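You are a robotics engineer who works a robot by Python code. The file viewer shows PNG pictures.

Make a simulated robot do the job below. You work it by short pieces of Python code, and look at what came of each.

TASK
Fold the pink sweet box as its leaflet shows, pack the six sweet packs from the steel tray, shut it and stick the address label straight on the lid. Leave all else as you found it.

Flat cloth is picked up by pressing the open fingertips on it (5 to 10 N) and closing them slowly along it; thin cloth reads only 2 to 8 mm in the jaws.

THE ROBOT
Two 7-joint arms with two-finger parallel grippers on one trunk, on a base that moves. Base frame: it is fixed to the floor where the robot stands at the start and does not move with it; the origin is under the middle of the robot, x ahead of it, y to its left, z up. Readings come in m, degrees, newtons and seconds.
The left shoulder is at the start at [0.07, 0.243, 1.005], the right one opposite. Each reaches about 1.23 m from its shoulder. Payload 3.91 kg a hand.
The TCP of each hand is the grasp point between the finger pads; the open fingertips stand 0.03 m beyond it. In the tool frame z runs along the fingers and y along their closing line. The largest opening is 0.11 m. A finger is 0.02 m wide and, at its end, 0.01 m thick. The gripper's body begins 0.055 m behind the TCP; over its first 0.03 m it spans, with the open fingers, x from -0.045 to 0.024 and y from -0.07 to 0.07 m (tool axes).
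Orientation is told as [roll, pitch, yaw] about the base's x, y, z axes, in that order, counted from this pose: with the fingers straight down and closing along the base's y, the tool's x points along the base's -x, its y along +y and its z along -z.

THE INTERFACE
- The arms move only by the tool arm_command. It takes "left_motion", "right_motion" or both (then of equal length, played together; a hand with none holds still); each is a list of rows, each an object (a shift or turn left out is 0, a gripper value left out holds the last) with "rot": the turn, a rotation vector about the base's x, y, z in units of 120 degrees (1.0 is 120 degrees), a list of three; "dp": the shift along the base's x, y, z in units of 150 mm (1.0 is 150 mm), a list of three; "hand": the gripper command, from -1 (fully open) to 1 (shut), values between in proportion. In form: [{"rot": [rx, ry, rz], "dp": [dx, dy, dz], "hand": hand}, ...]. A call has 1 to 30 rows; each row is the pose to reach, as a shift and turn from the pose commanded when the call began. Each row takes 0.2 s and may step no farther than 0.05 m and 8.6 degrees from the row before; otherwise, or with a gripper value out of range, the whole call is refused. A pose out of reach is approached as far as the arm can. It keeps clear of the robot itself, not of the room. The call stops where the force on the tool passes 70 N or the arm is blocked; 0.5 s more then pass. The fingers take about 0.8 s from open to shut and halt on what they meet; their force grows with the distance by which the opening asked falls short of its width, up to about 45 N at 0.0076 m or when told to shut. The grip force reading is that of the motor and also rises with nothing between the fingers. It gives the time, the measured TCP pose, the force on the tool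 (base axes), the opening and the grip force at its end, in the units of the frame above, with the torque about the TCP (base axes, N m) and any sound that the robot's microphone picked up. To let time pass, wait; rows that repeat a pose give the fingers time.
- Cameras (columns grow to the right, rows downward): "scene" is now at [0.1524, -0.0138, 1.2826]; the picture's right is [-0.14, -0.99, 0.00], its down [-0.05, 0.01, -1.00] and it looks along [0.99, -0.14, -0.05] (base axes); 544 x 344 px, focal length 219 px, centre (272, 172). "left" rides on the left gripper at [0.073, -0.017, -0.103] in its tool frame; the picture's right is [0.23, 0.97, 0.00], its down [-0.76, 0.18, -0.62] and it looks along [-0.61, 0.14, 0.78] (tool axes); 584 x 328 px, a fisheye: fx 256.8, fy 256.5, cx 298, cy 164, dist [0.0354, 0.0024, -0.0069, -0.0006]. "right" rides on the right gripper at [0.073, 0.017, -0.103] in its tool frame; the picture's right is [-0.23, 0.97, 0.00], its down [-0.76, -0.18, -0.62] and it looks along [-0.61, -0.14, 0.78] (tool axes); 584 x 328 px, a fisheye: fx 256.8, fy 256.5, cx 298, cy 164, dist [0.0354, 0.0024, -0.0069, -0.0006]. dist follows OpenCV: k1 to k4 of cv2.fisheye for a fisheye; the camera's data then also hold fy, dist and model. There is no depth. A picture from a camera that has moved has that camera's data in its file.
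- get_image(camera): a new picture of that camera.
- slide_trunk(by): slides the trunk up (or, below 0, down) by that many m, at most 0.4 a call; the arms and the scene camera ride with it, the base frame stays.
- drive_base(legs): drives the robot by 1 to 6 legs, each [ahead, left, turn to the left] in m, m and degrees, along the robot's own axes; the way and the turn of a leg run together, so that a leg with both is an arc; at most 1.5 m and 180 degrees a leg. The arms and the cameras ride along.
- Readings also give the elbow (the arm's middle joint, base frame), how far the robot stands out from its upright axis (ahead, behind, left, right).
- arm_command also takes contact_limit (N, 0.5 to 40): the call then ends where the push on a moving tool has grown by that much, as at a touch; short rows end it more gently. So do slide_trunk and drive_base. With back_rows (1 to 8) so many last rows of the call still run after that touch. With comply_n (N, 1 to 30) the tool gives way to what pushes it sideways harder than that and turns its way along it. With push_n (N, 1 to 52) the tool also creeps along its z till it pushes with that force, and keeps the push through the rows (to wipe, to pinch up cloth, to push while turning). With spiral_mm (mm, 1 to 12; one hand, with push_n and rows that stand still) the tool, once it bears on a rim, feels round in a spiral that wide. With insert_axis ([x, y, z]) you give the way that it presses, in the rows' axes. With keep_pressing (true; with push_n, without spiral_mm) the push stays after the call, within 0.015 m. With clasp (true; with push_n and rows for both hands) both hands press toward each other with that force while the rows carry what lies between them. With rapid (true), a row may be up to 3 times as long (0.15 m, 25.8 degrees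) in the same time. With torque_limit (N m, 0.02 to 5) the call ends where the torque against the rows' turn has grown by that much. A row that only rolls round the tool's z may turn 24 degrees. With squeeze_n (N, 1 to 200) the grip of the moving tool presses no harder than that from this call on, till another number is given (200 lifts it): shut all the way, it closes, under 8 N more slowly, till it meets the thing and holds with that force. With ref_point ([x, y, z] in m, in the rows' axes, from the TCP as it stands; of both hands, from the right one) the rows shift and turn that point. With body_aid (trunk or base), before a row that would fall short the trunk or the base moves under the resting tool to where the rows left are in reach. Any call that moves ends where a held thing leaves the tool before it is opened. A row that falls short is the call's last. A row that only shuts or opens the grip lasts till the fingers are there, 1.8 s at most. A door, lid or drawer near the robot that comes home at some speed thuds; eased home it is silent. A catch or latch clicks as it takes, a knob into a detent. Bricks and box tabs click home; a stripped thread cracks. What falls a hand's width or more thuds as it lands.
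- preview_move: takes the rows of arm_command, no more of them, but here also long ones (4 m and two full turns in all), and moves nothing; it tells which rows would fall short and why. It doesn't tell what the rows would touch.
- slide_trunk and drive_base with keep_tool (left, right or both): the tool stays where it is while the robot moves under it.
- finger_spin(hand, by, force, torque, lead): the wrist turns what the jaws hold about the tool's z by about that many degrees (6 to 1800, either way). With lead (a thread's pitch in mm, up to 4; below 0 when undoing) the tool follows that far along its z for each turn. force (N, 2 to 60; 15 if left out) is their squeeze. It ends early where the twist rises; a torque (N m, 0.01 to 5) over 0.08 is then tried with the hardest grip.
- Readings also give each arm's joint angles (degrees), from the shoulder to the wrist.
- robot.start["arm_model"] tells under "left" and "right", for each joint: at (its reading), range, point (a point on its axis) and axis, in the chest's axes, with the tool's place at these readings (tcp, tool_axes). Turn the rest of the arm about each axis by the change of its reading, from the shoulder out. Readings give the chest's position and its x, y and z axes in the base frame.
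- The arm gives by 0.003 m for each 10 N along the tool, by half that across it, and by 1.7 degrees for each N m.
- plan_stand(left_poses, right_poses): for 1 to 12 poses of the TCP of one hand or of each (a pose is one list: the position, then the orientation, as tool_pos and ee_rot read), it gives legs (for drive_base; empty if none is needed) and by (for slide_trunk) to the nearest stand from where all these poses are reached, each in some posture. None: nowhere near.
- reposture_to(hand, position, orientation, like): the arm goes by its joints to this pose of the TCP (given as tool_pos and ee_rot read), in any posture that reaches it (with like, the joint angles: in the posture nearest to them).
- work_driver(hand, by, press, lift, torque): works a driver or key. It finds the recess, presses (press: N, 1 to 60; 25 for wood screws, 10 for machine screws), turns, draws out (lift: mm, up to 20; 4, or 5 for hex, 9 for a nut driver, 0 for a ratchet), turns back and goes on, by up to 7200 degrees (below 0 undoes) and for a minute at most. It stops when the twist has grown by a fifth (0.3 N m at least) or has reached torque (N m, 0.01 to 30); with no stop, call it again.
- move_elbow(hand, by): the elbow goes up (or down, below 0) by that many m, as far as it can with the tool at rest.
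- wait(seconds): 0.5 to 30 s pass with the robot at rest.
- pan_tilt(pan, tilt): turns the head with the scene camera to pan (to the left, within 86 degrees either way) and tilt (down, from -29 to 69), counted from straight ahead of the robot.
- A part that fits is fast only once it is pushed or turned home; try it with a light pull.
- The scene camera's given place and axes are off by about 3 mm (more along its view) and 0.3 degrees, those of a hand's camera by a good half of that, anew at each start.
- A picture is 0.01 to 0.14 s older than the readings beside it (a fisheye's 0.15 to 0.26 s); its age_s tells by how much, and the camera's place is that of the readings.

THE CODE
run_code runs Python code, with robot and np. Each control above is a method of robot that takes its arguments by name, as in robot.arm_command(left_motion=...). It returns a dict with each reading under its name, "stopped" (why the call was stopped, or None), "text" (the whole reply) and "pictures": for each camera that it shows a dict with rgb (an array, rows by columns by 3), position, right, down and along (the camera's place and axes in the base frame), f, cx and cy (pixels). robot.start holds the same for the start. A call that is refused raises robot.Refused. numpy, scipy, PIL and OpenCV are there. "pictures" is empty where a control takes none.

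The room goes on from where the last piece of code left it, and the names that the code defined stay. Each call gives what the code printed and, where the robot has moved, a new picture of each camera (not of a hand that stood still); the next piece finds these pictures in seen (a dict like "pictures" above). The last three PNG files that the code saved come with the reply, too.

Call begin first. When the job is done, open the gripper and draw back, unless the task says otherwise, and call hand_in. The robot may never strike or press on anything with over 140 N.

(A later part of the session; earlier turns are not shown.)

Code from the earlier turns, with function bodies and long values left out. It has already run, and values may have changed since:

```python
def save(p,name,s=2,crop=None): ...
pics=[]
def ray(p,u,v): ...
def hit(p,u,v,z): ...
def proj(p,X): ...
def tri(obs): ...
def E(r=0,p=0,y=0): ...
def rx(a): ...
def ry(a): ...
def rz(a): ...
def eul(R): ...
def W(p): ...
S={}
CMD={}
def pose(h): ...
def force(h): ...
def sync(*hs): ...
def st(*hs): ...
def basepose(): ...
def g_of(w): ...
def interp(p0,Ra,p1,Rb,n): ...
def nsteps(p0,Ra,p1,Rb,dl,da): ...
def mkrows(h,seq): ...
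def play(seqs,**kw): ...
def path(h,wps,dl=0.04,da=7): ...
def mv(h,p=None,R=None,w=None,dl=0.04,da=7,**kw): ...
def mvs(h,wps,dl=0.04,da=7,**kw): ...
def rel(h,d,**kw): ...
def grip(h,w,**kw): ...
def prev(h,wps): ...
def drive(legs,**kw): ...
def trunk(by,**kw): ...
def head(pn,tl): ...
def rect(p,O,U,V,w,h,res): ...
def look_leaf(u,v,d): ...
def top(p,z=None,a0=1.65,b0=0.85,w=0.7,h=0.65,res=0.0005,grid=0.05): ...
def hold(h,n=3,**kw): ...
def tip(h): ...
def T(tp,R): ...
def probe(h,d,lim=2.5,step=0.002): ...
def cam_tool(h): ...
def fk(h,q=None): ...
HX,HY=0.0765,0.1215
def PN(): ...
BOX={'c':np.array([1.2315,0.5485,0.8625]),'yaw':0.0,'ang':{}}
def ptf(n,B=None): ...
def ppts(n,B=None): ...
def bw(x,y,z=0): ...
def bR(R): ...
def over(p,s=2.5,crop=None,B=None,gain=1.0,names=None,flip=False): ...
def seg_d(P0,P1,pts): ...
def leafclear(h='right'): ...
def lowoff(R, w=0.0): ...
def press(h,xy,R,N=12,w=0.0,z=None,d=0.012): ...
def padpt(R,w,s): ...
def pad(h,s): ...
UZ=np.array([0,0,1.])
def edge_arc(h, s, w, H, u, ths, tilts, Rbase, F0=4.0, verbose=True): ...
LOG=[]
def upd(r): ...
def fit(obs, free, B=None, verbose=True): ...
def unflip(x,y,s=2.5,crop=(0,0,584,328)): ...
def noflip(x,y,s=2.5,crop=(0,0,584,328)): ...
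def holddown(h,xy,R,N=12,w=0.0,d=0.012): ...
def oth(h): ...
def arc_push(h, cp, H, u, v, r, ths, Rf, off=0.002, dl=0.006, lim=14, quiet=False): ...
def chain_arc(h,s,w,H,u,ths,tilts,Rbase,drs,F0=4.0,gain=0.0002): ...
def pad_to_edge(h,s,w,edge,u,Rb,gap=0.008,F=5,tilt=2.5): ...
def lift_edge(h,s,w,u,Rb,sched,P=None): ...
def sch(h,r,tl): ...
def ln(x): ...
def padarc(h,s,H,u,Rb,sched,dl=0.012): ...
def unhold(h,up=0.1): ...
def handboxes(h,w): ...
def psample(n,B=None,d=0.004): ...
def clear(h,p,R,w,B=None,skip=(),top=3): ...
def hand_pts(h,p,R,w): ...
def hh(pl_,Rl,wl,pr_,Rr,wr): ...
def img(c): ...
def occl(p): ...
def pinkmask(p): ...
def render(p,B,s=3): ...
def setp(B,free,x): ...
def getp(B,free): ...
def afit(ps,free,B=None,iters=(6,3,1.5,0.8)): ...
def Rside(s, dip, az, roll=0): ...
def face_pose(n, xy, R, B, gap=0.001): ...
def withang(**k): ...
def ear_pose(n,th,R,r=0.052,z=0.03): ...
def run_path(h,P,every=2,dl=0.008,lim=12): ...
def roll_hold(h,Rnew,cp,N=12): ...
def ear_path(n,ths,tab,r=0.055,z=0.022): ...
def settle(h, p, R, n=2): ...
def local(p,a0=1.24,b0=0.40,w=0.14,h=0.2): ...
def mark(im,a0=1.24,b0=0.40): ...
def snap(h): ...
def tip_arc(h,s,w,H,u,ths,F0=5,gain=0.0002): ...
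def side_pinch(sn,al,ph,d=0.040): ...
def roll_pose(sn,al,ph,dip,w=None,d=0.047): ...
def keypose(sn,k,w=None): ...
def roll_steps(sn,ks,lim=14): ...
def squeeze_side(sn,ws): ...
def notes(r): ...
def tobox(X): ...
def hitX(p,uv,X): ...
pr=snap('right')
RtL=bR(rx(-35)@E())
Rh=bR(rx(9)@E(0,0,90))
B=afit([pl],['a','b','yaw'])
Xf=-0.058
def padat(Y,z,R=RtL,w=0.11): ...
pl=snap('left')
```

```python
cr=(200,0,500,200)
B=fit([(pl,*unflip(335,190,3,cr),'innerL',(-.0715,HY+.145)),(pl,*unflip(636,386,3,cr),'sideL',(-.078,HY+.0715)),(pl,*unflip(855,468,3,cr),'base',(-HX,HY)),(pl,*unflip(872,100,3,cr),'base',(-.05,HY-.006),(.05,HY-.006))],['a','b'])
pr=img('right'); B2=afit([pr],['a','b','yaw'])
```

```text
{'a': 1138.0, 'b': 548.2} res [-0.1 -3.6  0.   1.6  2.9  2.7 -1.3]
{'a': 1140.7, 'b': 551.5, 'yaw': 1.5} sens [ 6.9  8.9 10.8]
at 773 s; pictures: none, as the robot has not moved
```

```python
BOX['c'][:2]=[1.139,0.550]; uL=rz(BOX['yaw'])@np.array([0,1.,0]); RtL=bR(rx(-35)@E())
HsL=bw(Xf,0.194,0.002); fz=RtL[:,2]
mv('left',padat(0.256,-0.016,RtL),RtL,dl=0.003)
PL=[]
for th in (3,8,15,22,30,38,46,54):
    t=np.radians(th); PL.append((th,HsL+0.0715*(uL*np.cos(t)+UZ*np.sin(t))+fz*0.0195-padpt(RtL,0.11,1),RtL))
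for th in (62,72,82,92,102,112,118):
    t=np.radians(th); PL.append((th,HsL+0.055*(uL*np.cos(t)+UZ*np.sin(t))-padpt(RtL,0.11,1),RtL))
print([clear('left',q[1],RtL,0.11,skip=[('tip+','*'),('fing+','*')],top=1)[0] for q in PL[::3]],hh(PL[-1][1],RtL,0.11,*pose('right'),0.085))
ok=run_path('left',PL,every=3,dl=0.004,lim=10)
pl=img('left'); im1=over(pl,flip=True,gain=1.5,s=2,B=withang(spineL=60,innerL=60))[200:]
if ok:
    wp=[(HsL+0.055*(uL*np.cos(t)+UZ*np.sin(t))-padpt(RtL,0.11,1),RtL) for t in np.radians([105,90,75,60,50,42])]
    mvs('left',wp,dl=0.006)
pl=snap('left'); B=afit([pl],['sideL','innerL'],withang(spineL=34,innerL=34))
save(np.vstack([im1,over(pl,flip=True,gain=1.5,s=2,B=B)[200:]]),'a.png',1)
```

```text
[(37, 'tip-1', 'earFL'), (35, 'tip-1', 'earFL'), (39, 'tip+1', 'table'), (48, 'tip-1', 'front'), (50, 'tip-1', 'front')] 91
15 err [ 0.8 -0.4 -0.1] F [-0.5  0.5  0. ] [-2.  -1.6 19.4]
38 err [0.6 0.6 0.6] F [ 0.4  0.9 -0.1] [-1.8 -1.3 19. ]
62 err [-0.6 -1.2  0.9] F [-0.7  1.7 -0.7] [-1.8 -1.3 18.3]
92 err [1.  2.4 2.1] F [-1.8  6.2  3.7] [-1.8 -1.7 17.8]
118 err [-0.1  0.3  1.3] F [ 0.3  1.6 -0.6] [-2.3 -0.8 17.4]
{'sideL': 13.3, 'innerL': -8.0} sens [2.8 0.9]
at 791 s; pictures: scene, left, a.png
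```

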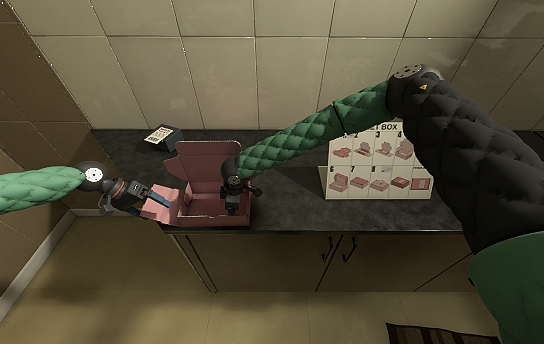

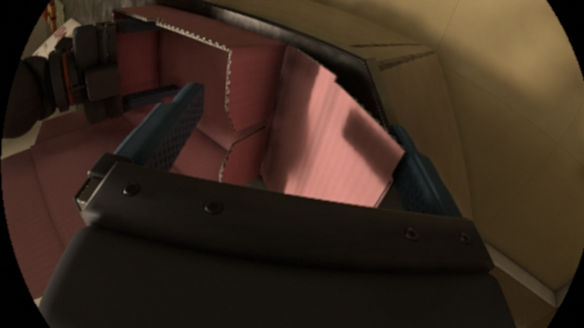

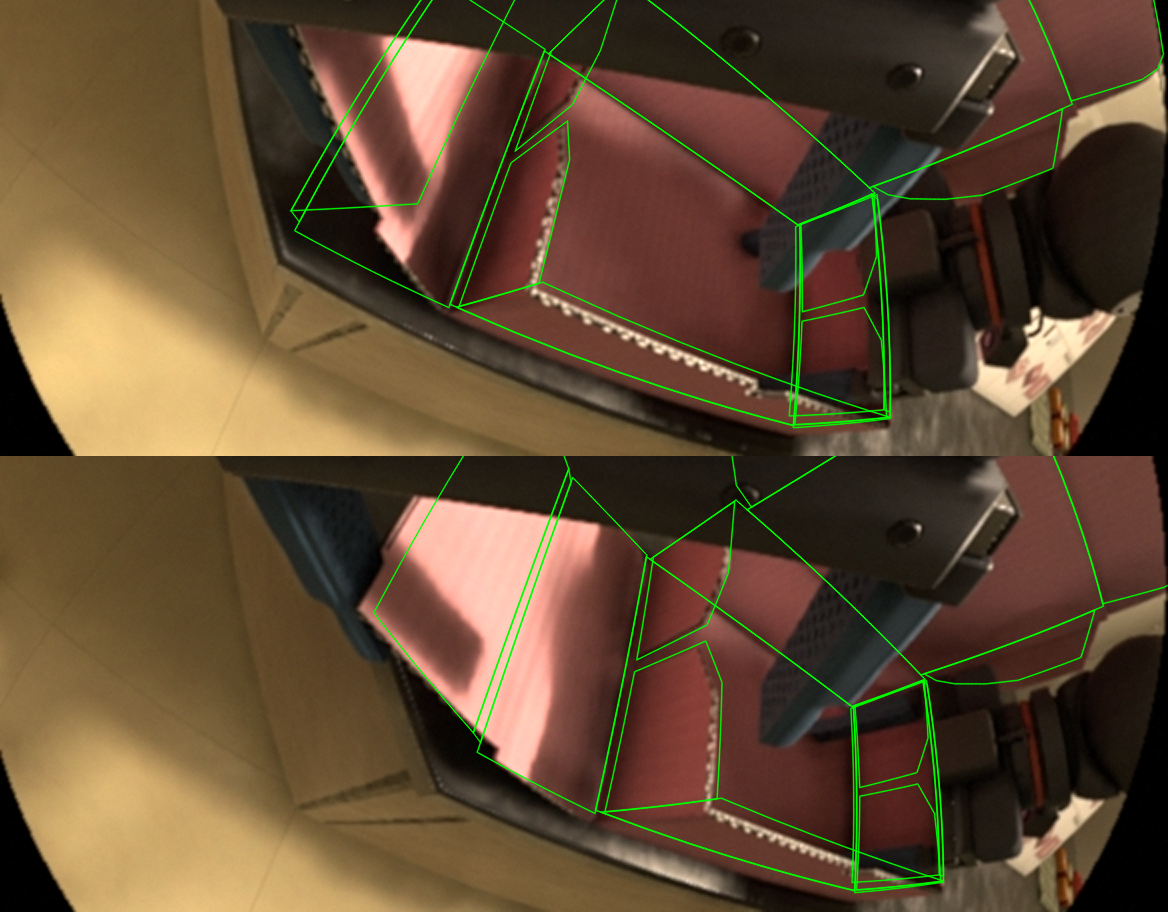

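```python
HL=bw(0,HY,0)
def pp(H,r,th,w,R=RtL): t=np.radians(th); return H+r*(uL*np.cos(t)+UZ*np.sin(t))-padpt(R,w,1)
def edgepose(al,w): # chain's edge 30 mm up the pad
    t=np.radians(al); return HL+0.146*(uL*np.cos(t)+UZ*np.sin(t))+fz*0.032-padpt(RtL,w,1)
rel('left',uL*0.025,dl=0.008)
mv('left',edgepose(26,0.11)+uL*0.022,dl=0.012)
mv('left',edgepose(26,0.07)+uL*0.02,w=0.07); hold('left',2)
PL=[(al,edgepose(al,0.07),RtL) for al in (26,32,38,44,50,55)]+[(th,pp(HL,0.113,th,0.07),RtL) for th in (60,67,74,81,88,93)]
HT=bw(0,HY-0.003,0.072)
PL+=[(ph,pp(HT,0.044,90+ph,0.07)+UZ*0.010*np.sin(np.radians(max(0,ph-55))),RtL) for ph in (25,40,55,70,85,98,108)]
print(min(hh(q[1],RtL,0.07,*pose('right'),0.085) for q in PL))
ok=run_path('left',PL,every=3,dl=0.005,lim=10)
pl=img('left'); im1=over(pl,flip=True,gain=1.5,s=2,B=withang(sideL=88,spineL=54,innerL=54))[200:]
if ok:
    mvs('left',[(q[1],RtL) for q in PL[::-1][1:3]]+[(pp(HL,0.108,th,0.07),RtL) for th in (104,95,85,75,66,60)],dl=0.006)
pl=snap('left'); 
save(np.vstack([im1,over(pl,flip=True,gain=1.5,s=2,B=withang(sideL=52,spineL=27,innerL=27))[200:]]),'a.png',1)
```

```text
32
38 err [-1.  -0.1 -0.3] F [-0.2  0.8 -0.2] [-1.5 -2.1 18.5]
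55 err [1.8 0.3 1.2] F [-0.8  1.4  0. ] [-1.6 -1.4 18.6]
74 err [0.8 1.9 1. ] F [ 0.7  0.7 -0.9] [-2.2 -2.1 17.8]
93 err [ 0.9 -0.4 -0.1] F [-0.8  1.9 -0.3] [-2.7 -1.6 18.4]
55 err [1.4 0.4 1.3] F [0.8 1.5 2.6] [-2.4 -0.5 18.9]
98 err [ 1.1 -0.6  3. ] F [ 2.3 -0.9  2.3] [-3.2 -1.6 17.6]
108 err [ 0.1 -1.   2.5] F [ 1.  -0.2  2.8] [-2.4 -0.6 17.9]
at 820 s; pictures: scene, left, a.png
```

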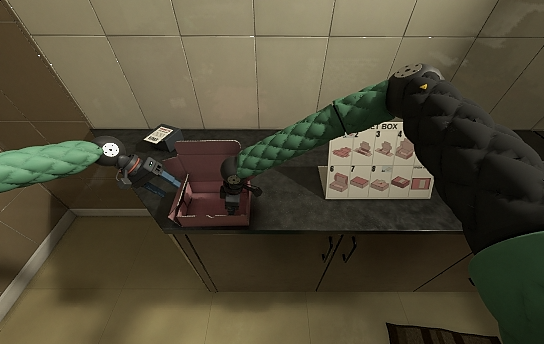

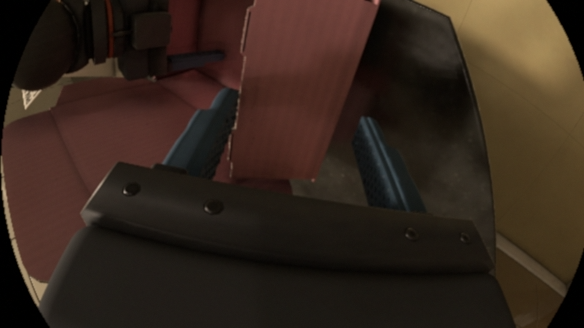

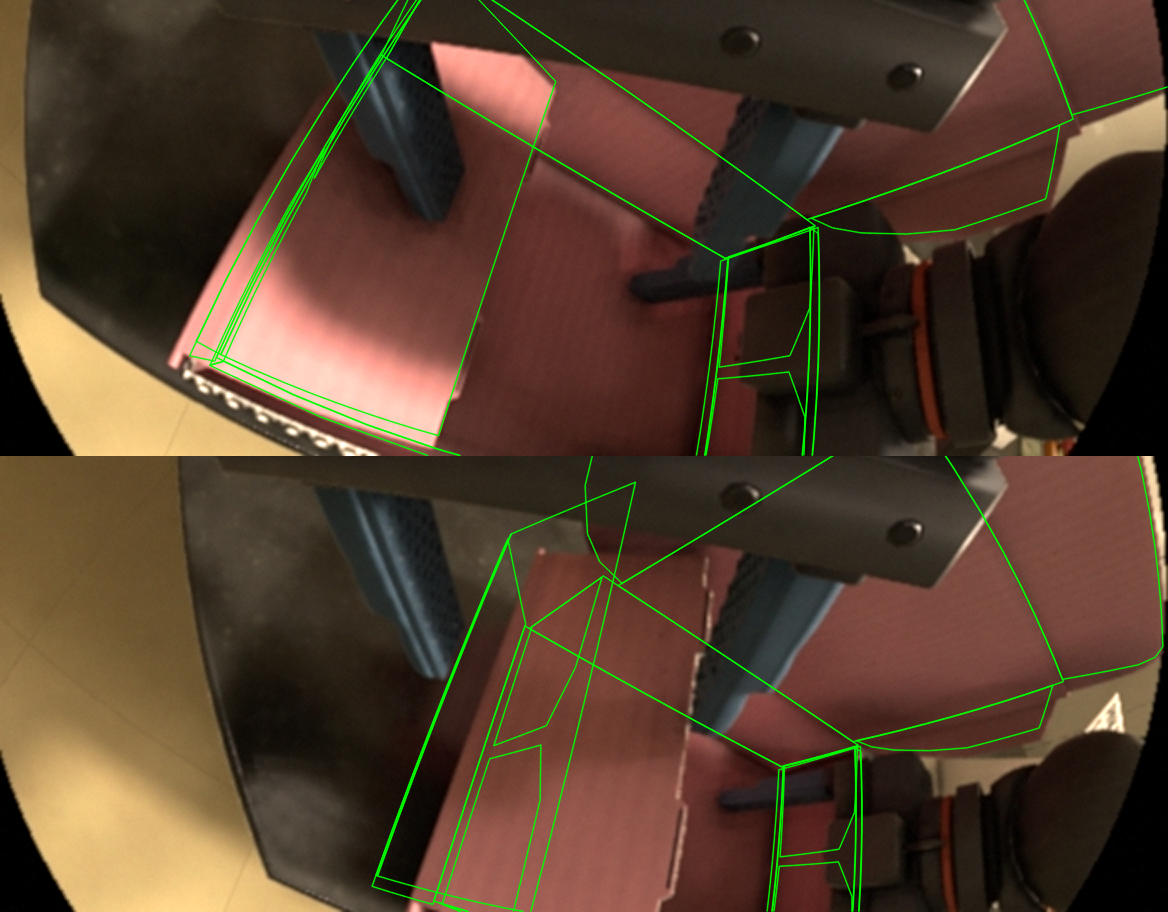

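```python
rel('left',(0,0,0.02),dl=0.005); mv('left',CMD['left'][0]-fz*0.04,dl=0.01)
mv('left',bw(-0.12,0.17,0.14),bR(E(0,-20,0)),w=0.11)
pl=snap('left')
B=afit([pl],['sideL','innerL'],withang(sideL=65,spineL=35,innerL=35))
save(over(pl,flip=True,gain=1.5,s=3,crop=(80,0,440,220),B=B),'a.png',1)
```

```text
{'sideL': 65.0, 'innerL': 35.0} sens [2.9 0. ]
at 825 s; pictures: scene, left, a.png
```

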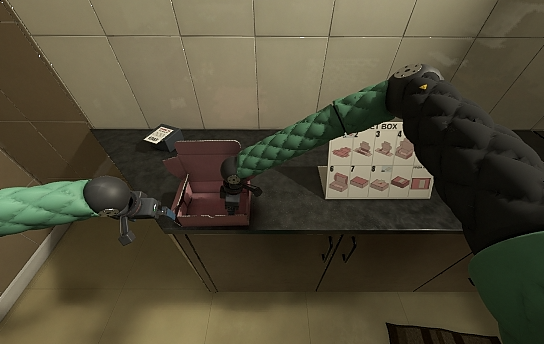

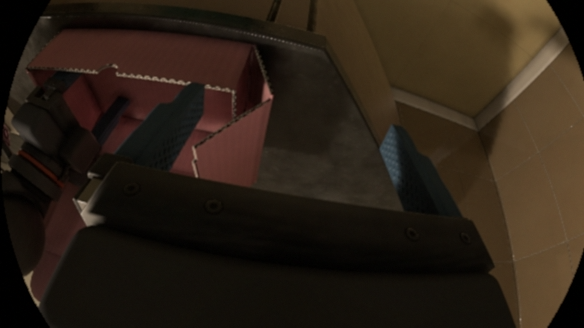

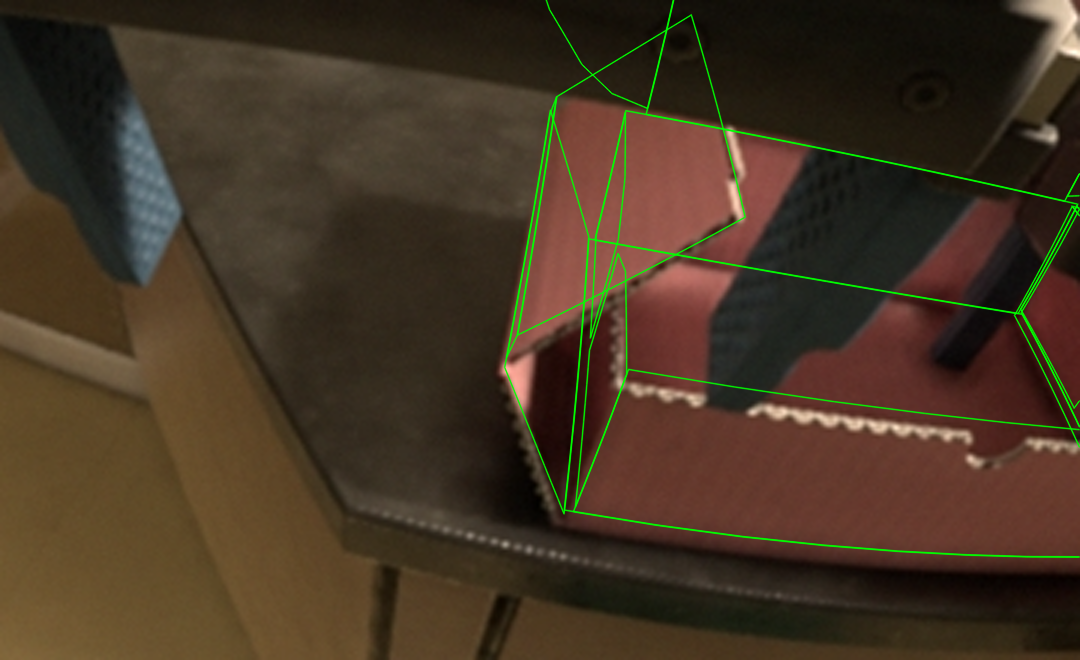

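```python
BOX['c'][:2]=[1.137,0.5515]
p,R,w,B,_=keypose('L',1,0.064)
mvs('left',[(bw(-0.10,0.26,0.15),bR(rx(-35)@E(0,-10,0)),0.064),(p-R[:,2]*0.055,R)])
print(settle('left',p-R[:,2]*0.02,R))
PK=[(k,*keypose('L',k,0.064)[:2]) for k in np.arange(1,3.01,0.25)]
print(min(hh(*keypose('L',k)[:3],*pose('right'),0.085) for k in (3,4,5,6)))
ok=run_path('left',PK,every=3,dl=0.005,lim=14)
pl=snap('left'); im1=over(pl,flip=True,gain=1.8,s=2.5,crop=(110,0,450,220),B=keypose('L',3)[3])
if ok: B=roll_steps('L',[3.35,3.7,4.0,4.25,4.5,4.75,5.0,5.25,5.5])
pl=snap('left'); save(np.hstack([im1,over(pl,flip=True,gain=1.8,s=2.5,crop=(110,0,450,220),B=B)]),'a.png',0.85)
```

```text
[ 0.3 -0.6  1.1]
68
1.5 err [-0.   1.2 -0.2] F [ 0.1  0.4 -0.2] [-2.2 -1.4 18.7]
2.25 err [ 0.6 -1.3 -0.6] F [ 0.5 -0.9  2. ] [-2.1 -1.2 18.5]
3.0 err [ 0.3  0.6 -1.5] F [0.6 0.2 1.6] [-1.9 -0.7 17.9]
3.35 w 0.0593/0.0596 g 0.7 err [0.5 1.6 0.6] [0.2 0.5 1.3] [-2.  -1.  18.4]
3.7 w 0.0556/0.0558 g 0.6 err [0.8 1.  0.8] [-0.2  0.9  2.5] [-1.1 -1.7 18.4]
4.0 w 0.0520/0.0523 g 0.8 err [0.6 1.7 0.2] [-0.3  3.8  2.5] [-2.2 -1.1 18.1]
4.25 w 0.0484/0.0473 g 4.1 err [-1.   0.6 -1.4] [1.3 5.8 0.1] [-1.9 -2.4 17.5]
STOPPED stopped in row 1 (left hand): the held thing left the tool; the commanded pose is now the measured one
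4.5 w 0.0443/0.0444 g 2.2 err [-0.3  0.2  0.9] [ 0.1 -0.3  0.7] [-2.6 -0.6 17.9]
HALT
at 847 s; pictures: scene, left, a.png
```

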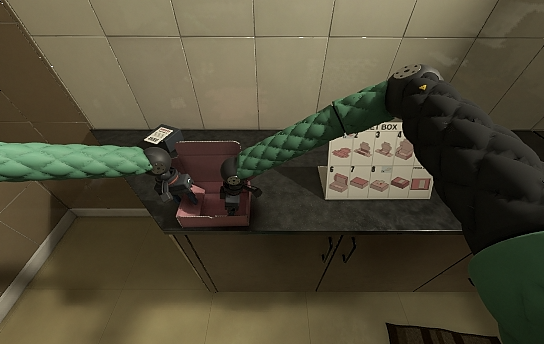

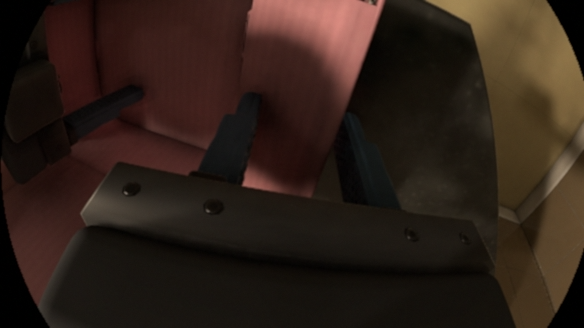

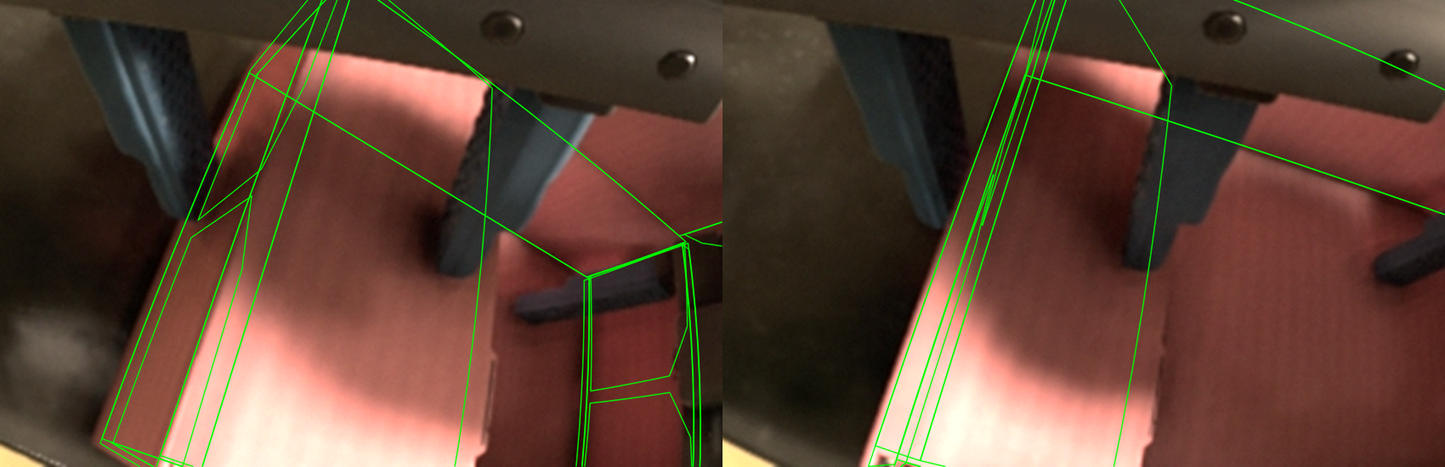

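```python
def mvr(h,p,R,**kw):
    for i in range(4):
        r=mv(h,p,R,**kw)
        if not(r['stopped'] and 'held thing' in r['stopped']): return r
    return r
def roll_steps(sn,ks,lim=14):
    h='left' if sn=='L' else 'right'
    for k in ks:
        p,R,w,B,_=keypose(sn,k)
        res=mvr(h,p,R,w=w,dl=0.004,da=4); hold(h,3)
        print(k,'w %.4f/%.4f g %.1f'%(w,S[h+'_width'],S[h+'_grip_force']),'err',np.round((pose(h)[0]-p)*1000,1),np.round(force(h),1),np.round(force(oth(h)),1))
        if res['stopped'] or np.linalg.norm(force(h))>lim or S[h+'_grip_force']>20: print('HALT'); return None
    return B
B=roll_steps('L',[4.5,4.75,5.0,5.25,5.5])
if B:
    R=bR(E())
    for w in (0.021,0.0175,0.014,0.0105):
        p=T(bw(0,HY+0.0022-w/2,0.020),R); mvr('left',p,R,w=w,dl=0.004); hold('left',3)
        print(w,S['left_width'],S['left_grip_force'],tobox(tip('left')),np.round(force('left'),1))
        if np.linalg.norm(force('left'))>12: break
pl=snap('left'); save(over(pl,flip=True,gain=2,s=3,crop=(110,0,450,220),names=[]),'a.png',0.8)
```

```text
4.5 w 0.0443/0.0444 g 1.6 err [-0.2  0.1  0.7] [-0.9 -0.5  3.6] [-1.2 -1.3 18.3]
4.75 w 0.0398/0.0400 g 1.7 err [-0.3 -0.2  0.1] [0.1 1.  1.7] [-1.9 -1.4 17.8]
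5.0 w 0.0350/0.0347 g 1.3 err [-0.4  0.   0.3] [-0.3  0.4  3.3] [-1.8 -2.5 18.2]
5.25 w 0.0303/0.0301 g 1.9 err [-0.4  0.5  0.5] [0.4 0.3 2.5] [-1.9 -2.1 18.7]
5.5 w 0.0253/0.0255 g 1.9 err [-1.4  0.8 -0.4] [ 0.5 -0.2  3.4] [-0.8 -1.5 17.2]
0.021 0.0238 15.6 [-0.0015  0.1122  0.0245] [-2.  -3.7 13.7]
at 856 s; pictures: scene, left, a.png
```

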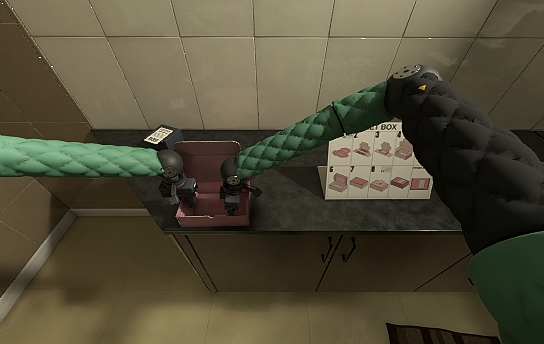

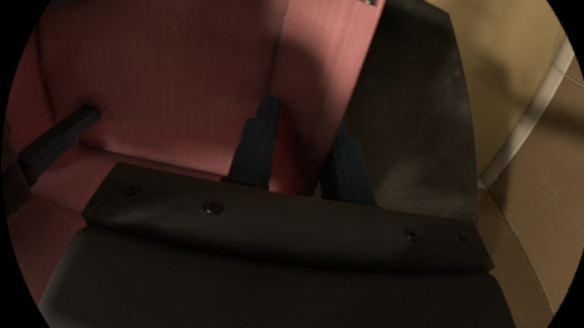

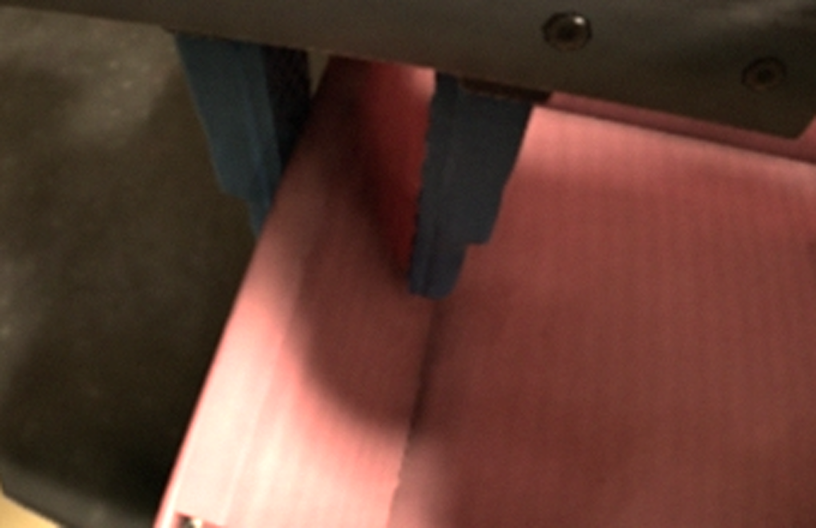

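```python
def rep(h): print(S[h+'_width'],'g',S[h+'_grip_force'],tobox(tip(h)),np.round(force(h),1),np.round(force(oth(h)),1))
for i in range(5):
    if force('left')[2]<-1: break
    rel('left',(0,0,0.002)); hold('left',3); rep('left')
for w in (0.0175,0.014,0.0105):
    z=tobox(CMD['left'][0])[2]+np.clip((force('left')[2]+2)*0.00025,-0.001,0.002)
    p=bw(0,HY+0.0022-w/2,z); mvr('left',p,R,w=w,dl=0.004,squeeze_n=25); hold('left',3); rep('left')
    if np.linalg.norm(force('left'))>15 or S['left_width']>w+0.004: break
pl=snap('left'); save(over(pl,flip=True,gain=2,s=3,crop=(110,0,450,220),names=[]),'a.png',0.8)
```

```text
0.024 g 14.5 [-0.0015  0.1125  0.0245] [-1.  -2.9  9.2] [-1.5 -1.9 17.5]
0.0235 g 13.5 [-0.0008  0.1118  0.0259] [-0.8 -2.9  5.5] [-0.9 -0.8 18.4]
0.0234 g 13.5 [-0.0008  0.1118  0.0259] [ 1.9 -2.2  0.7] [-2.5 -2.1 17. ]
0.0227 g 10.6 [-0.0005  0.1144  0.0254] [-0.4 -1.6 -3.2] [-0.9 -1.3 18.1]
0.0199 g 16.5 [-0.0011  0.1159  0.0274] [ 0.8 -1.3 -2.5] [-1.  -1.  17.6]
0.0168 g 20.2 [-0.0016  0.1157  0.0274] [ 0.3 -3.6  0.6] [-2.5 -1.1 18.3]
0.0141 g 21.7 [0.0001 0.1185 0.0276] [-2.1 -4.5  0.9] [ 0.  -0.2 17.1]
at 866 s; pictures: scene, left, a.png
```

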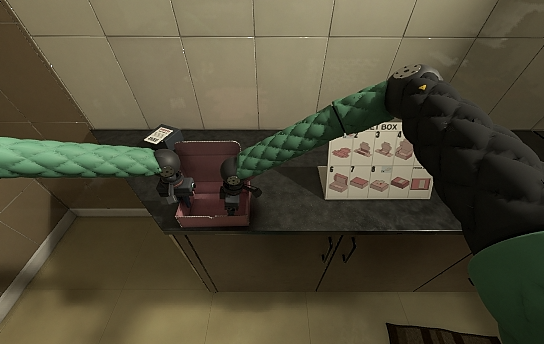

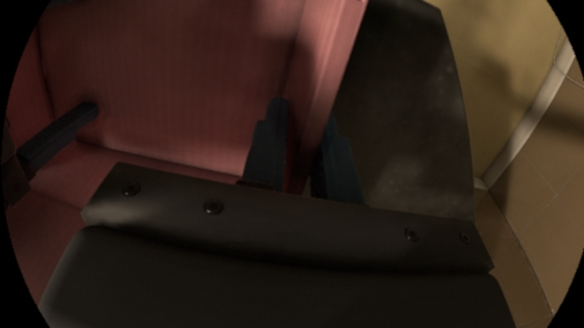

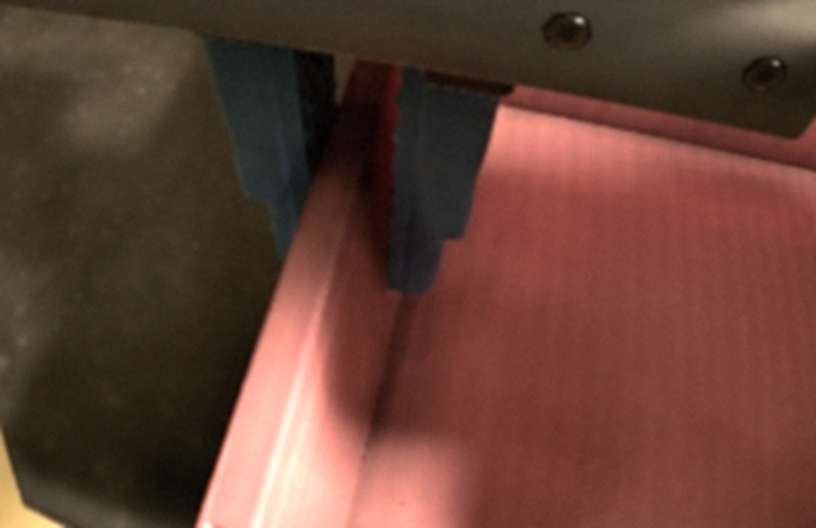

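```python
for w in (0.007,0.0035):
    z=tobox(CMD['left'][0])[2]+np.clip((force('left')[2]+1)*0.00025,-0.001,0.002)
    p=bw(0,HY+0.0012-(w+0.004)/2 if w>0.005 else HY-0.0035,z); mvr('left',p,R,w=w,dl=0.004,squeeze_n=32); hold('left',3); rep('left')
    if np.linalg.norm(force('left'))>15: break
pl=snap('left'); save(over(pl,flip=True,gain=2,s=3,crop=(110,0,450,220),names=[]),'a.png',0.8)
```

```text
0.0095 g 17.0 [-0.0007  0.1199  0.0284] [-1.6  4.   0.5] [-0.9 -2.4 18.3]
0.0088 g 23.5 [-0.0007  0.1205  0.0283] [-0.5  3.2  0.6] [-0.1 -0.9 18.1]
at 870 s; pictures: scene, left, a.png
```

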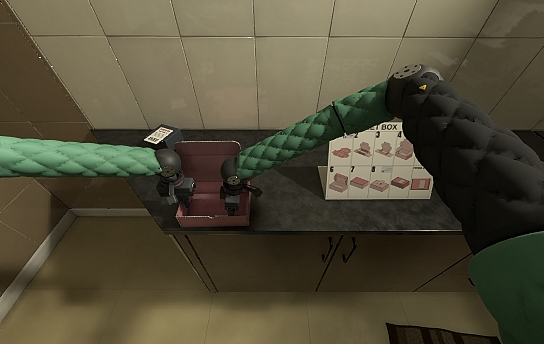

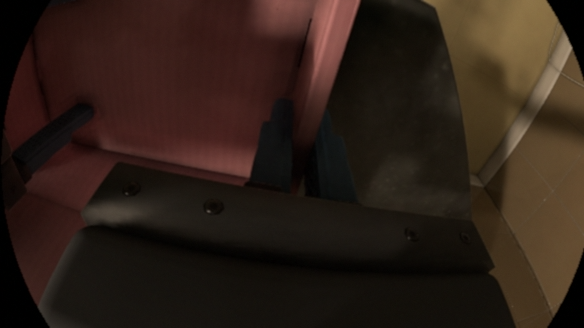

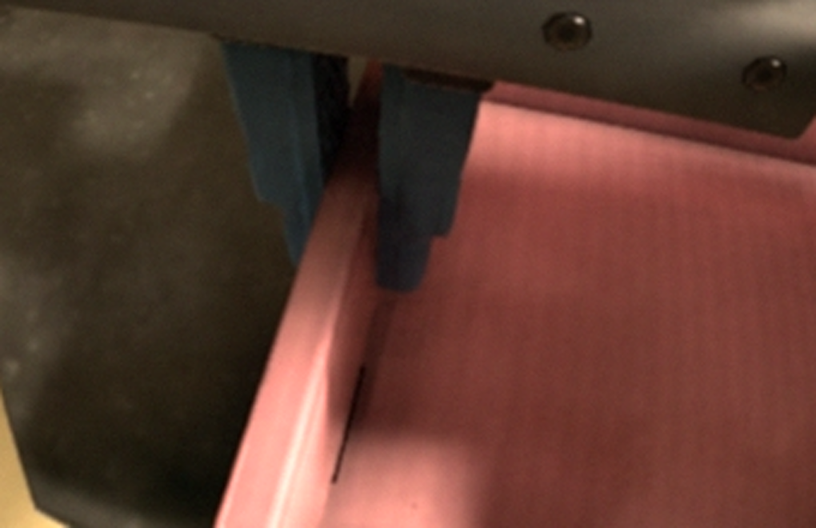

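```python
sync('left'); rel('left',(0,-0.0005,0)); Yw=tobox(CMD['left'][0])[1]
grip('left',0.0095,squeeze_n=200); hold('left',3); rep('left')
Rt=bR(E(0,-32,0)); pA=T(bw(0.03,Yw,0.024),Rt)
seq=path('left',[(pA,Rt)],0.006,3)
r=play({'left':seq})
if r['stopped']: mvr('left',pA,Rt,dl=0.006,da=3)
hold('left',2); rep('left')
mvr('left',T(bw(0.03,Yw,0.0165),Rt),Rt,dl=0.002); hold('left',2); rep('left')
n0=len(LOG)
for i in range(20):
    rel('left',(0,0,-0.0012)); hold('left',3); rep('left')
    cl=sum(r['text'].count('click') for r in LOG[n0:])
    if force('left')[2]>27 or cl>=2: break
pl=snap('left'); save(over(pl,flip=True,gain=2.2,s=3,crop=(150,0,450,200),names=[]),'a.png',0.9)
```

```text
>> heard: click, click
0.01 g 1.1 [-0.0006  0.1205  0.0285] [-0.9  0.9  0.3] [ 0.7 -1.5 17.8]
0.0102 g 2.5 [0.0312 0.1198 0.0239] [-3.1  4.6  0.7] [ 1.8 -2.1 17.1]
0.0103 g 2.9 [0.0315 0.1195 0.0173] [0.1 6.1 3.2] [ 1.5 -2.4 18.1]
0.0104 g 1.9 [0.0314 0.118  0.016 ] [-0.6  3.8  1.4] [ 2.2 -2.  18.8]
0.0104 g 2.9 [0.0318 0.1185 0.015 ] [0.2 5.5 3.2] [ 1.7 -2.8 17.7]
0.0104 g 1.7 [0.0312 0.1193 0.015 ] [0.2 3.9 1.8] [ 0.7 -1.8 17.9]
0.0107 g 2.7 [0.0298 0.1182 0.0132] [0.5 5.2 2.7] [ 2.4 -2.6 17.8]
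0.0108 g 2.9 [0.0299 0.1183 0.0113] [2.3 6.6 3.1] [ 1.8 -2.4 17.1]
0.0109 g 3.5 [0.0301 0.1184 0.0111] [0.7 5.4 4.4] [ 2.1 -4.1 18.5]
0.0107 g 2.7 [0.0306 0.1183 0.0112] [0.3 4.9 6.7] [ 2.1 -2.  17.6]
0.0108 g 2.9 [0.0298 0.1187 0.0093] [1.2 4.4 9.3] [ 2.8 -2.4 17.5]
0.0108 g 2.9 [0.0297 0.1186 0.0091] [ 1.9  5.  10. ] [ 1.4 -2.  16.7]
0.0104 g 3.4 [0.0295 0.1186 0.0087] [ 2.2  7.5 13. ] [ 3.1 -1.9 17.7]
0.0107 g 3.1 [0.0287 0.1179 0.009 ] [ 0.7  6.1 14.7] [ 3.  -2.1 18.1]
0.0108 g 3.3 [0.0295 0.1187 0.0089] [-0.5  5.8 16.6] [ 2.8 -0.8 17.2]
0.0106 g 4.1 [0.0294 0.1185 0.0088] [-0.8  9.9 19.5] [ 1.7 -3.5 18. ]
0.0106 g 3.9 [0.0293 0.1187 0.0086] [-0.5  7.7 21.8] [ 2.9 -2.  17.2]
0.0106 g 3.8 [0.0286 0.1186 0.0078] [ 0.7  8.  26.1] [ 2.8 -1.9 16.4]
0.0109 g 3.9 [0.0283 0.1186 0.0073] [-2.5  8.6 28.9] [ 2.8 -2.5 16.8]
at 897 s; pictures: scene, left, a.png
```

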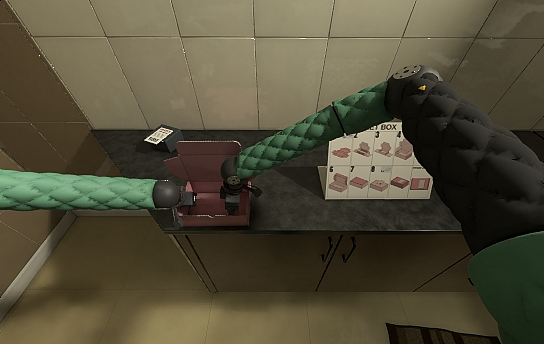

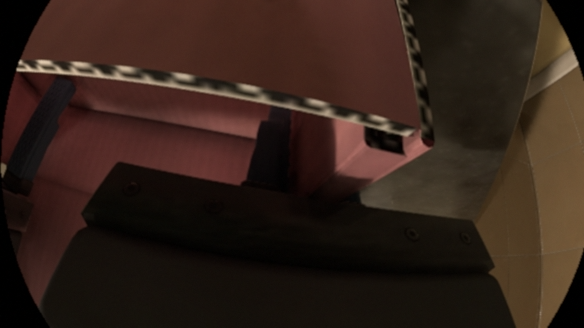

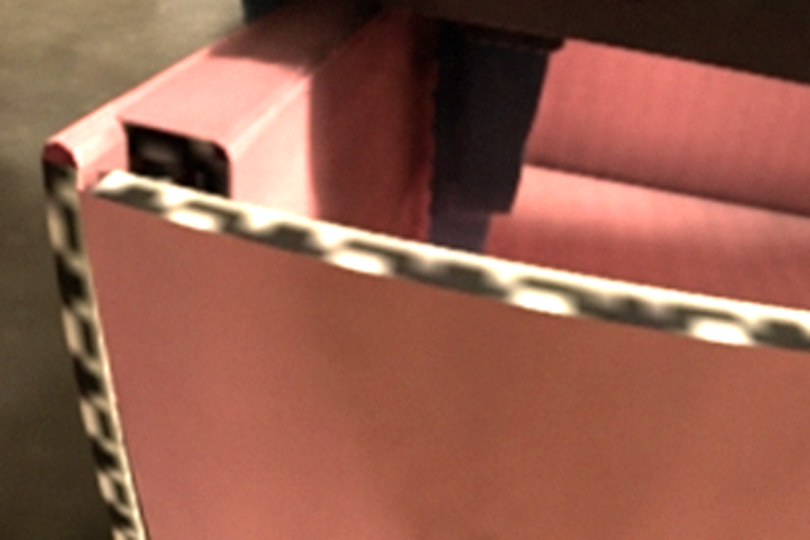

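```python
rel('left',(0,-0.001,0.010),dl=0.003); sync('left'); grip('left',0.035); hold('left',2)
BOX['ang'].update(sideL=90,spineL=90,innerL=90,earFL=90,earBL=90)
mv('left',CMD['left'][0]+[-0.03,0,0.09],dl=0.015)
mv('left',(1.08,0.90,1.08),rx(-45)@E(0,0,-90),w=0.11)
sync('right'); rel('right',(0,0,0.012),dl=0.004); rel('right',(-0.005,0,0.09))
mv('right',bw(-0.12,0.0,0.15),bR(E(0,-8,0)),w=0.11)
pr=snap('right'); pl=img('left')
B=afit([pr],['a','b','yaw']); B2=afit([pl],['a','yaw','lid','tuck'],B)
save(np.hstack([over(pr,flip=True,gain=1.5,s=2.5,crop=(130,0,470,220),B=B,names=['base']),over(pl,flip=True,gain=1.5,s=2.5,crop=(170,0,400,220),B=B2,names=['base','lid','tuck'])]),'a.png',1)
```

```text
{'a': 1140.9, 'b': 551.3, 'yaw': 1.0} sens [3.6 1.9 3.9]
{'a': 1148.5, 'yaw': 6.1, 'lid': 5.4, 'tuck': 26.4} sens [2.6 5.1 3.  0. ]
at 912 s; pictures: scene, right, left, a.png
```

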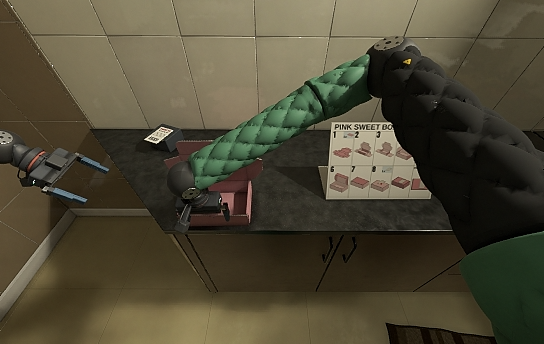

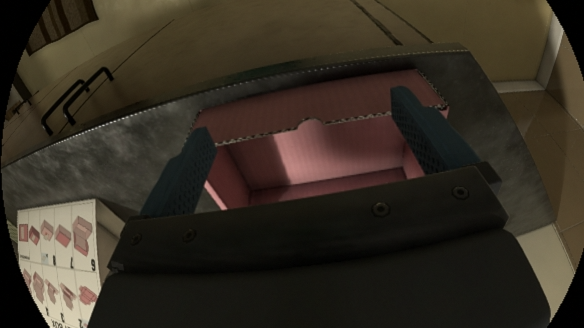

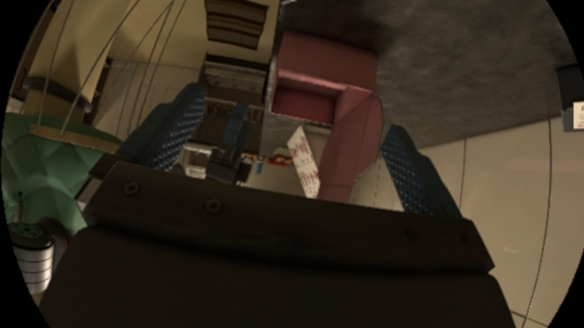

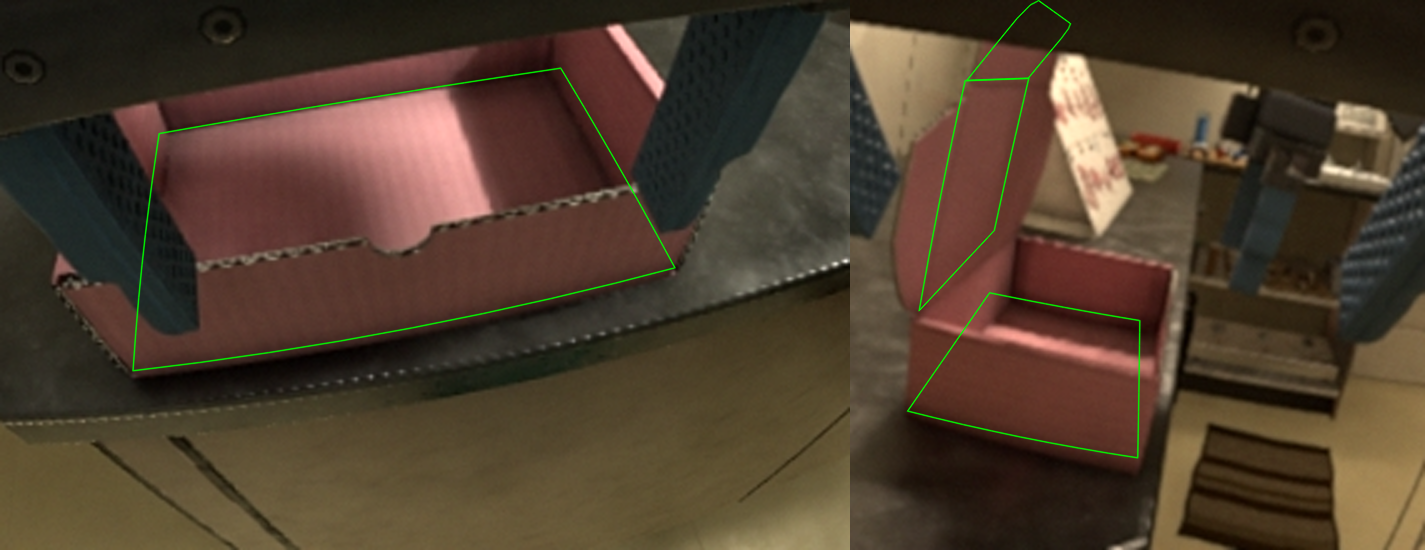

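```python
BOX['c'][:2]=[1.141,0.551]; BOX['yaw']=1.3; BOX['ang'].update(front=90,back=90,lid=4,tuck=12)
for xy in ((1212,427),(1332,450),(1345,548),(1180,520)):
    print('rug',hit(pl,*unflip(xy[0]-850,xy[1],2.5,(170,0,400,220)),0.0))
p3w=W(pics[3])
print('rug',hit(p3w,960/3,912/3,0),hit(p3w,1247/3,940/3,0))
print('tray',[hit(p3w,u/3,v/3,0.872) for u,v in ((1195,533),(1333,533),(1290,487),(1170,487))])
print('cloth',[hit(p3w,u/3,v/3,0.865) for u,v in ((1070,541),(1195,542),(1140,457),(1035,457))])
print('side counter',hit(p3w,1430/3,578/3,0.861),hit(p3w,1632/3,700/3,0.861))
play({'right':path('right',[((1.0,0.05,1.2),E())]),'left':path('left',[((1.0,0.75,1.25),E(0,0,-30))])})
head(-70,50); ps=img('scene'); save(ps,'a.png',2)
```

```text
rug [ 0.8306 -0.9211  0.    ]
rug [ 0.4142 -0.894   0.    ]
rug [ 0.46   -0.3699  0.    ]
rug [ 0.9094 -0.3877  0.    ]
rug [ 0.9243 -0.3413  0.    ] [ 0.8567 -0.9612  0.    ]
tray [array([ 1.1694, -0.7313,  0.872 ]), array([ 1.1656, -0.9909,  0.872 ]), array([ 1.338 , -1.0174,  0.872 ]), array([ 1.3418, -0.7651,  0.872 ])]
cloth [array([ 1.1567, -0.4919,  0.865 ]), array([ 1.15  , -0.7236,  0.865 ]), array([ 1.4917, -0.7682,  0.865 ]), array([ 1.4954, -0.5265,  0.865 ])]
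side counter [ 1.0412 -1.0803  0.861 ] [ 0.7673 -1.1406  0.861 ]
at 918 s; pictures: scene, right, left, a.png
```

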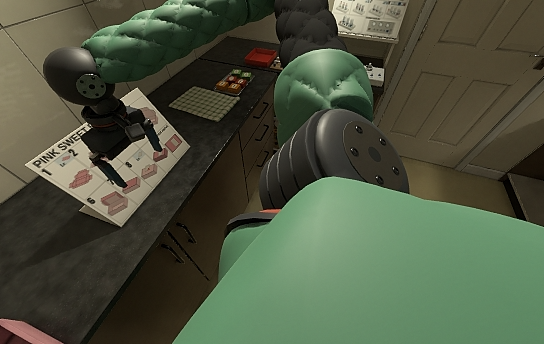

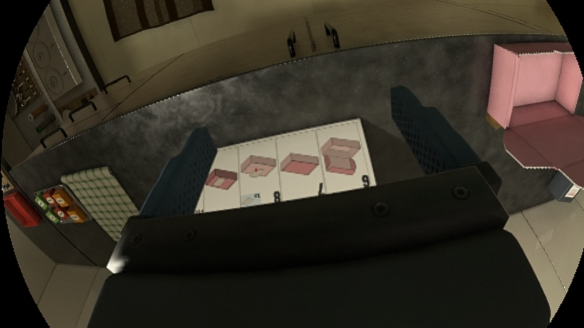

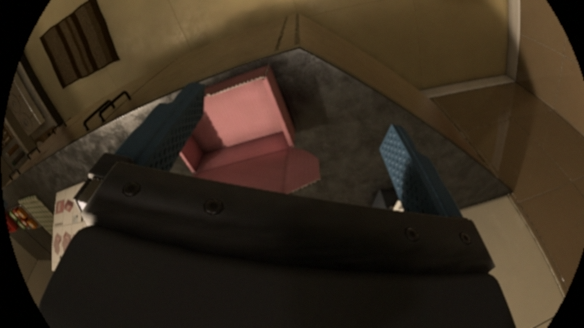

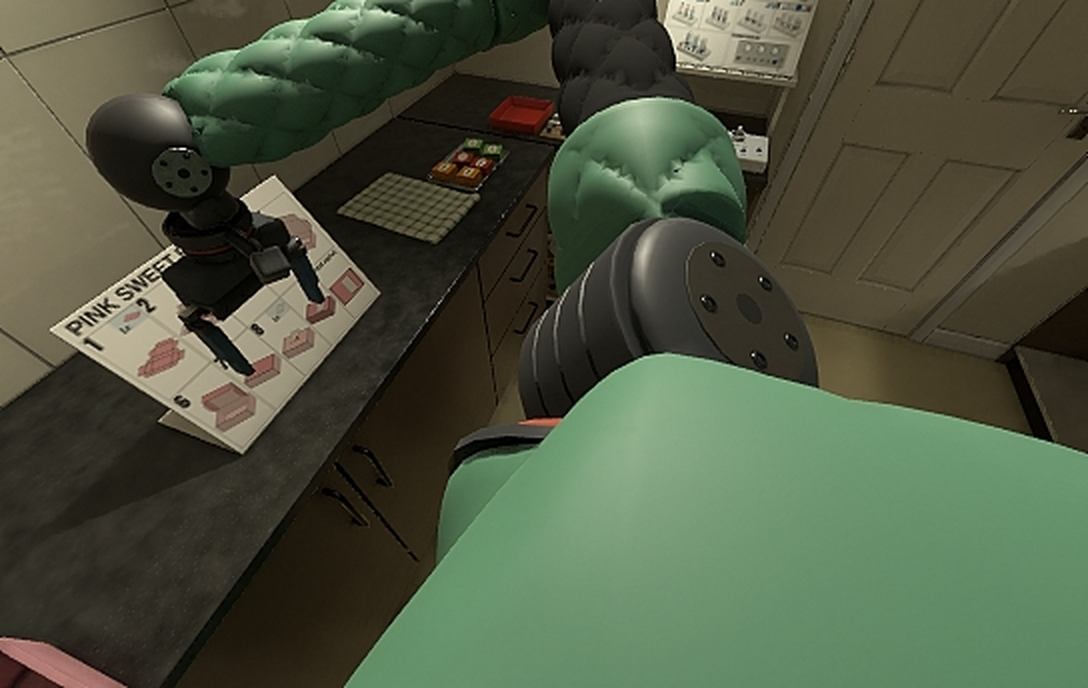

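```python
import inspect
st()
print(BOX)
head(-45,35)
p=img('scene'); save(p['rgb'],'s.png',2)
```

```text
left p [1.0009 0.748  1.2497] rpy [  0.4  -0.7 -29.7] F [ 0.3 -0.2 -0.3] w 0.1098 g 0.0 q [111.0, 84.2, -100.3, 137.0, 98.2, -94.8, 23.4]
right p [0.9985 0.0536 1.1939] rpy [ 0.3 -0.2 -0.2] F [-0.9  0.4  0.6] w 0.1098 g 0.0 q [119.7, 69.8, -118.8, 140.7, 95.3, -81.6, 68.1]
{'c': array([1.141 , 0.551 , 0.8617]), 'yaw': 1.3, 'ang': {'front': 90, 'back': 90, 'lid': 4, 'tuck': 12, 'earBL': 90, 'earFL': 90, 'earBR': 90, 'earFR': 90, 'sideR': 90, 'spineR': 90, 'innerR': 90, 'sideL': 90, 'spineL': 90, 'innerL': 90}}
at 920 s; pictures: scene, s.png
```

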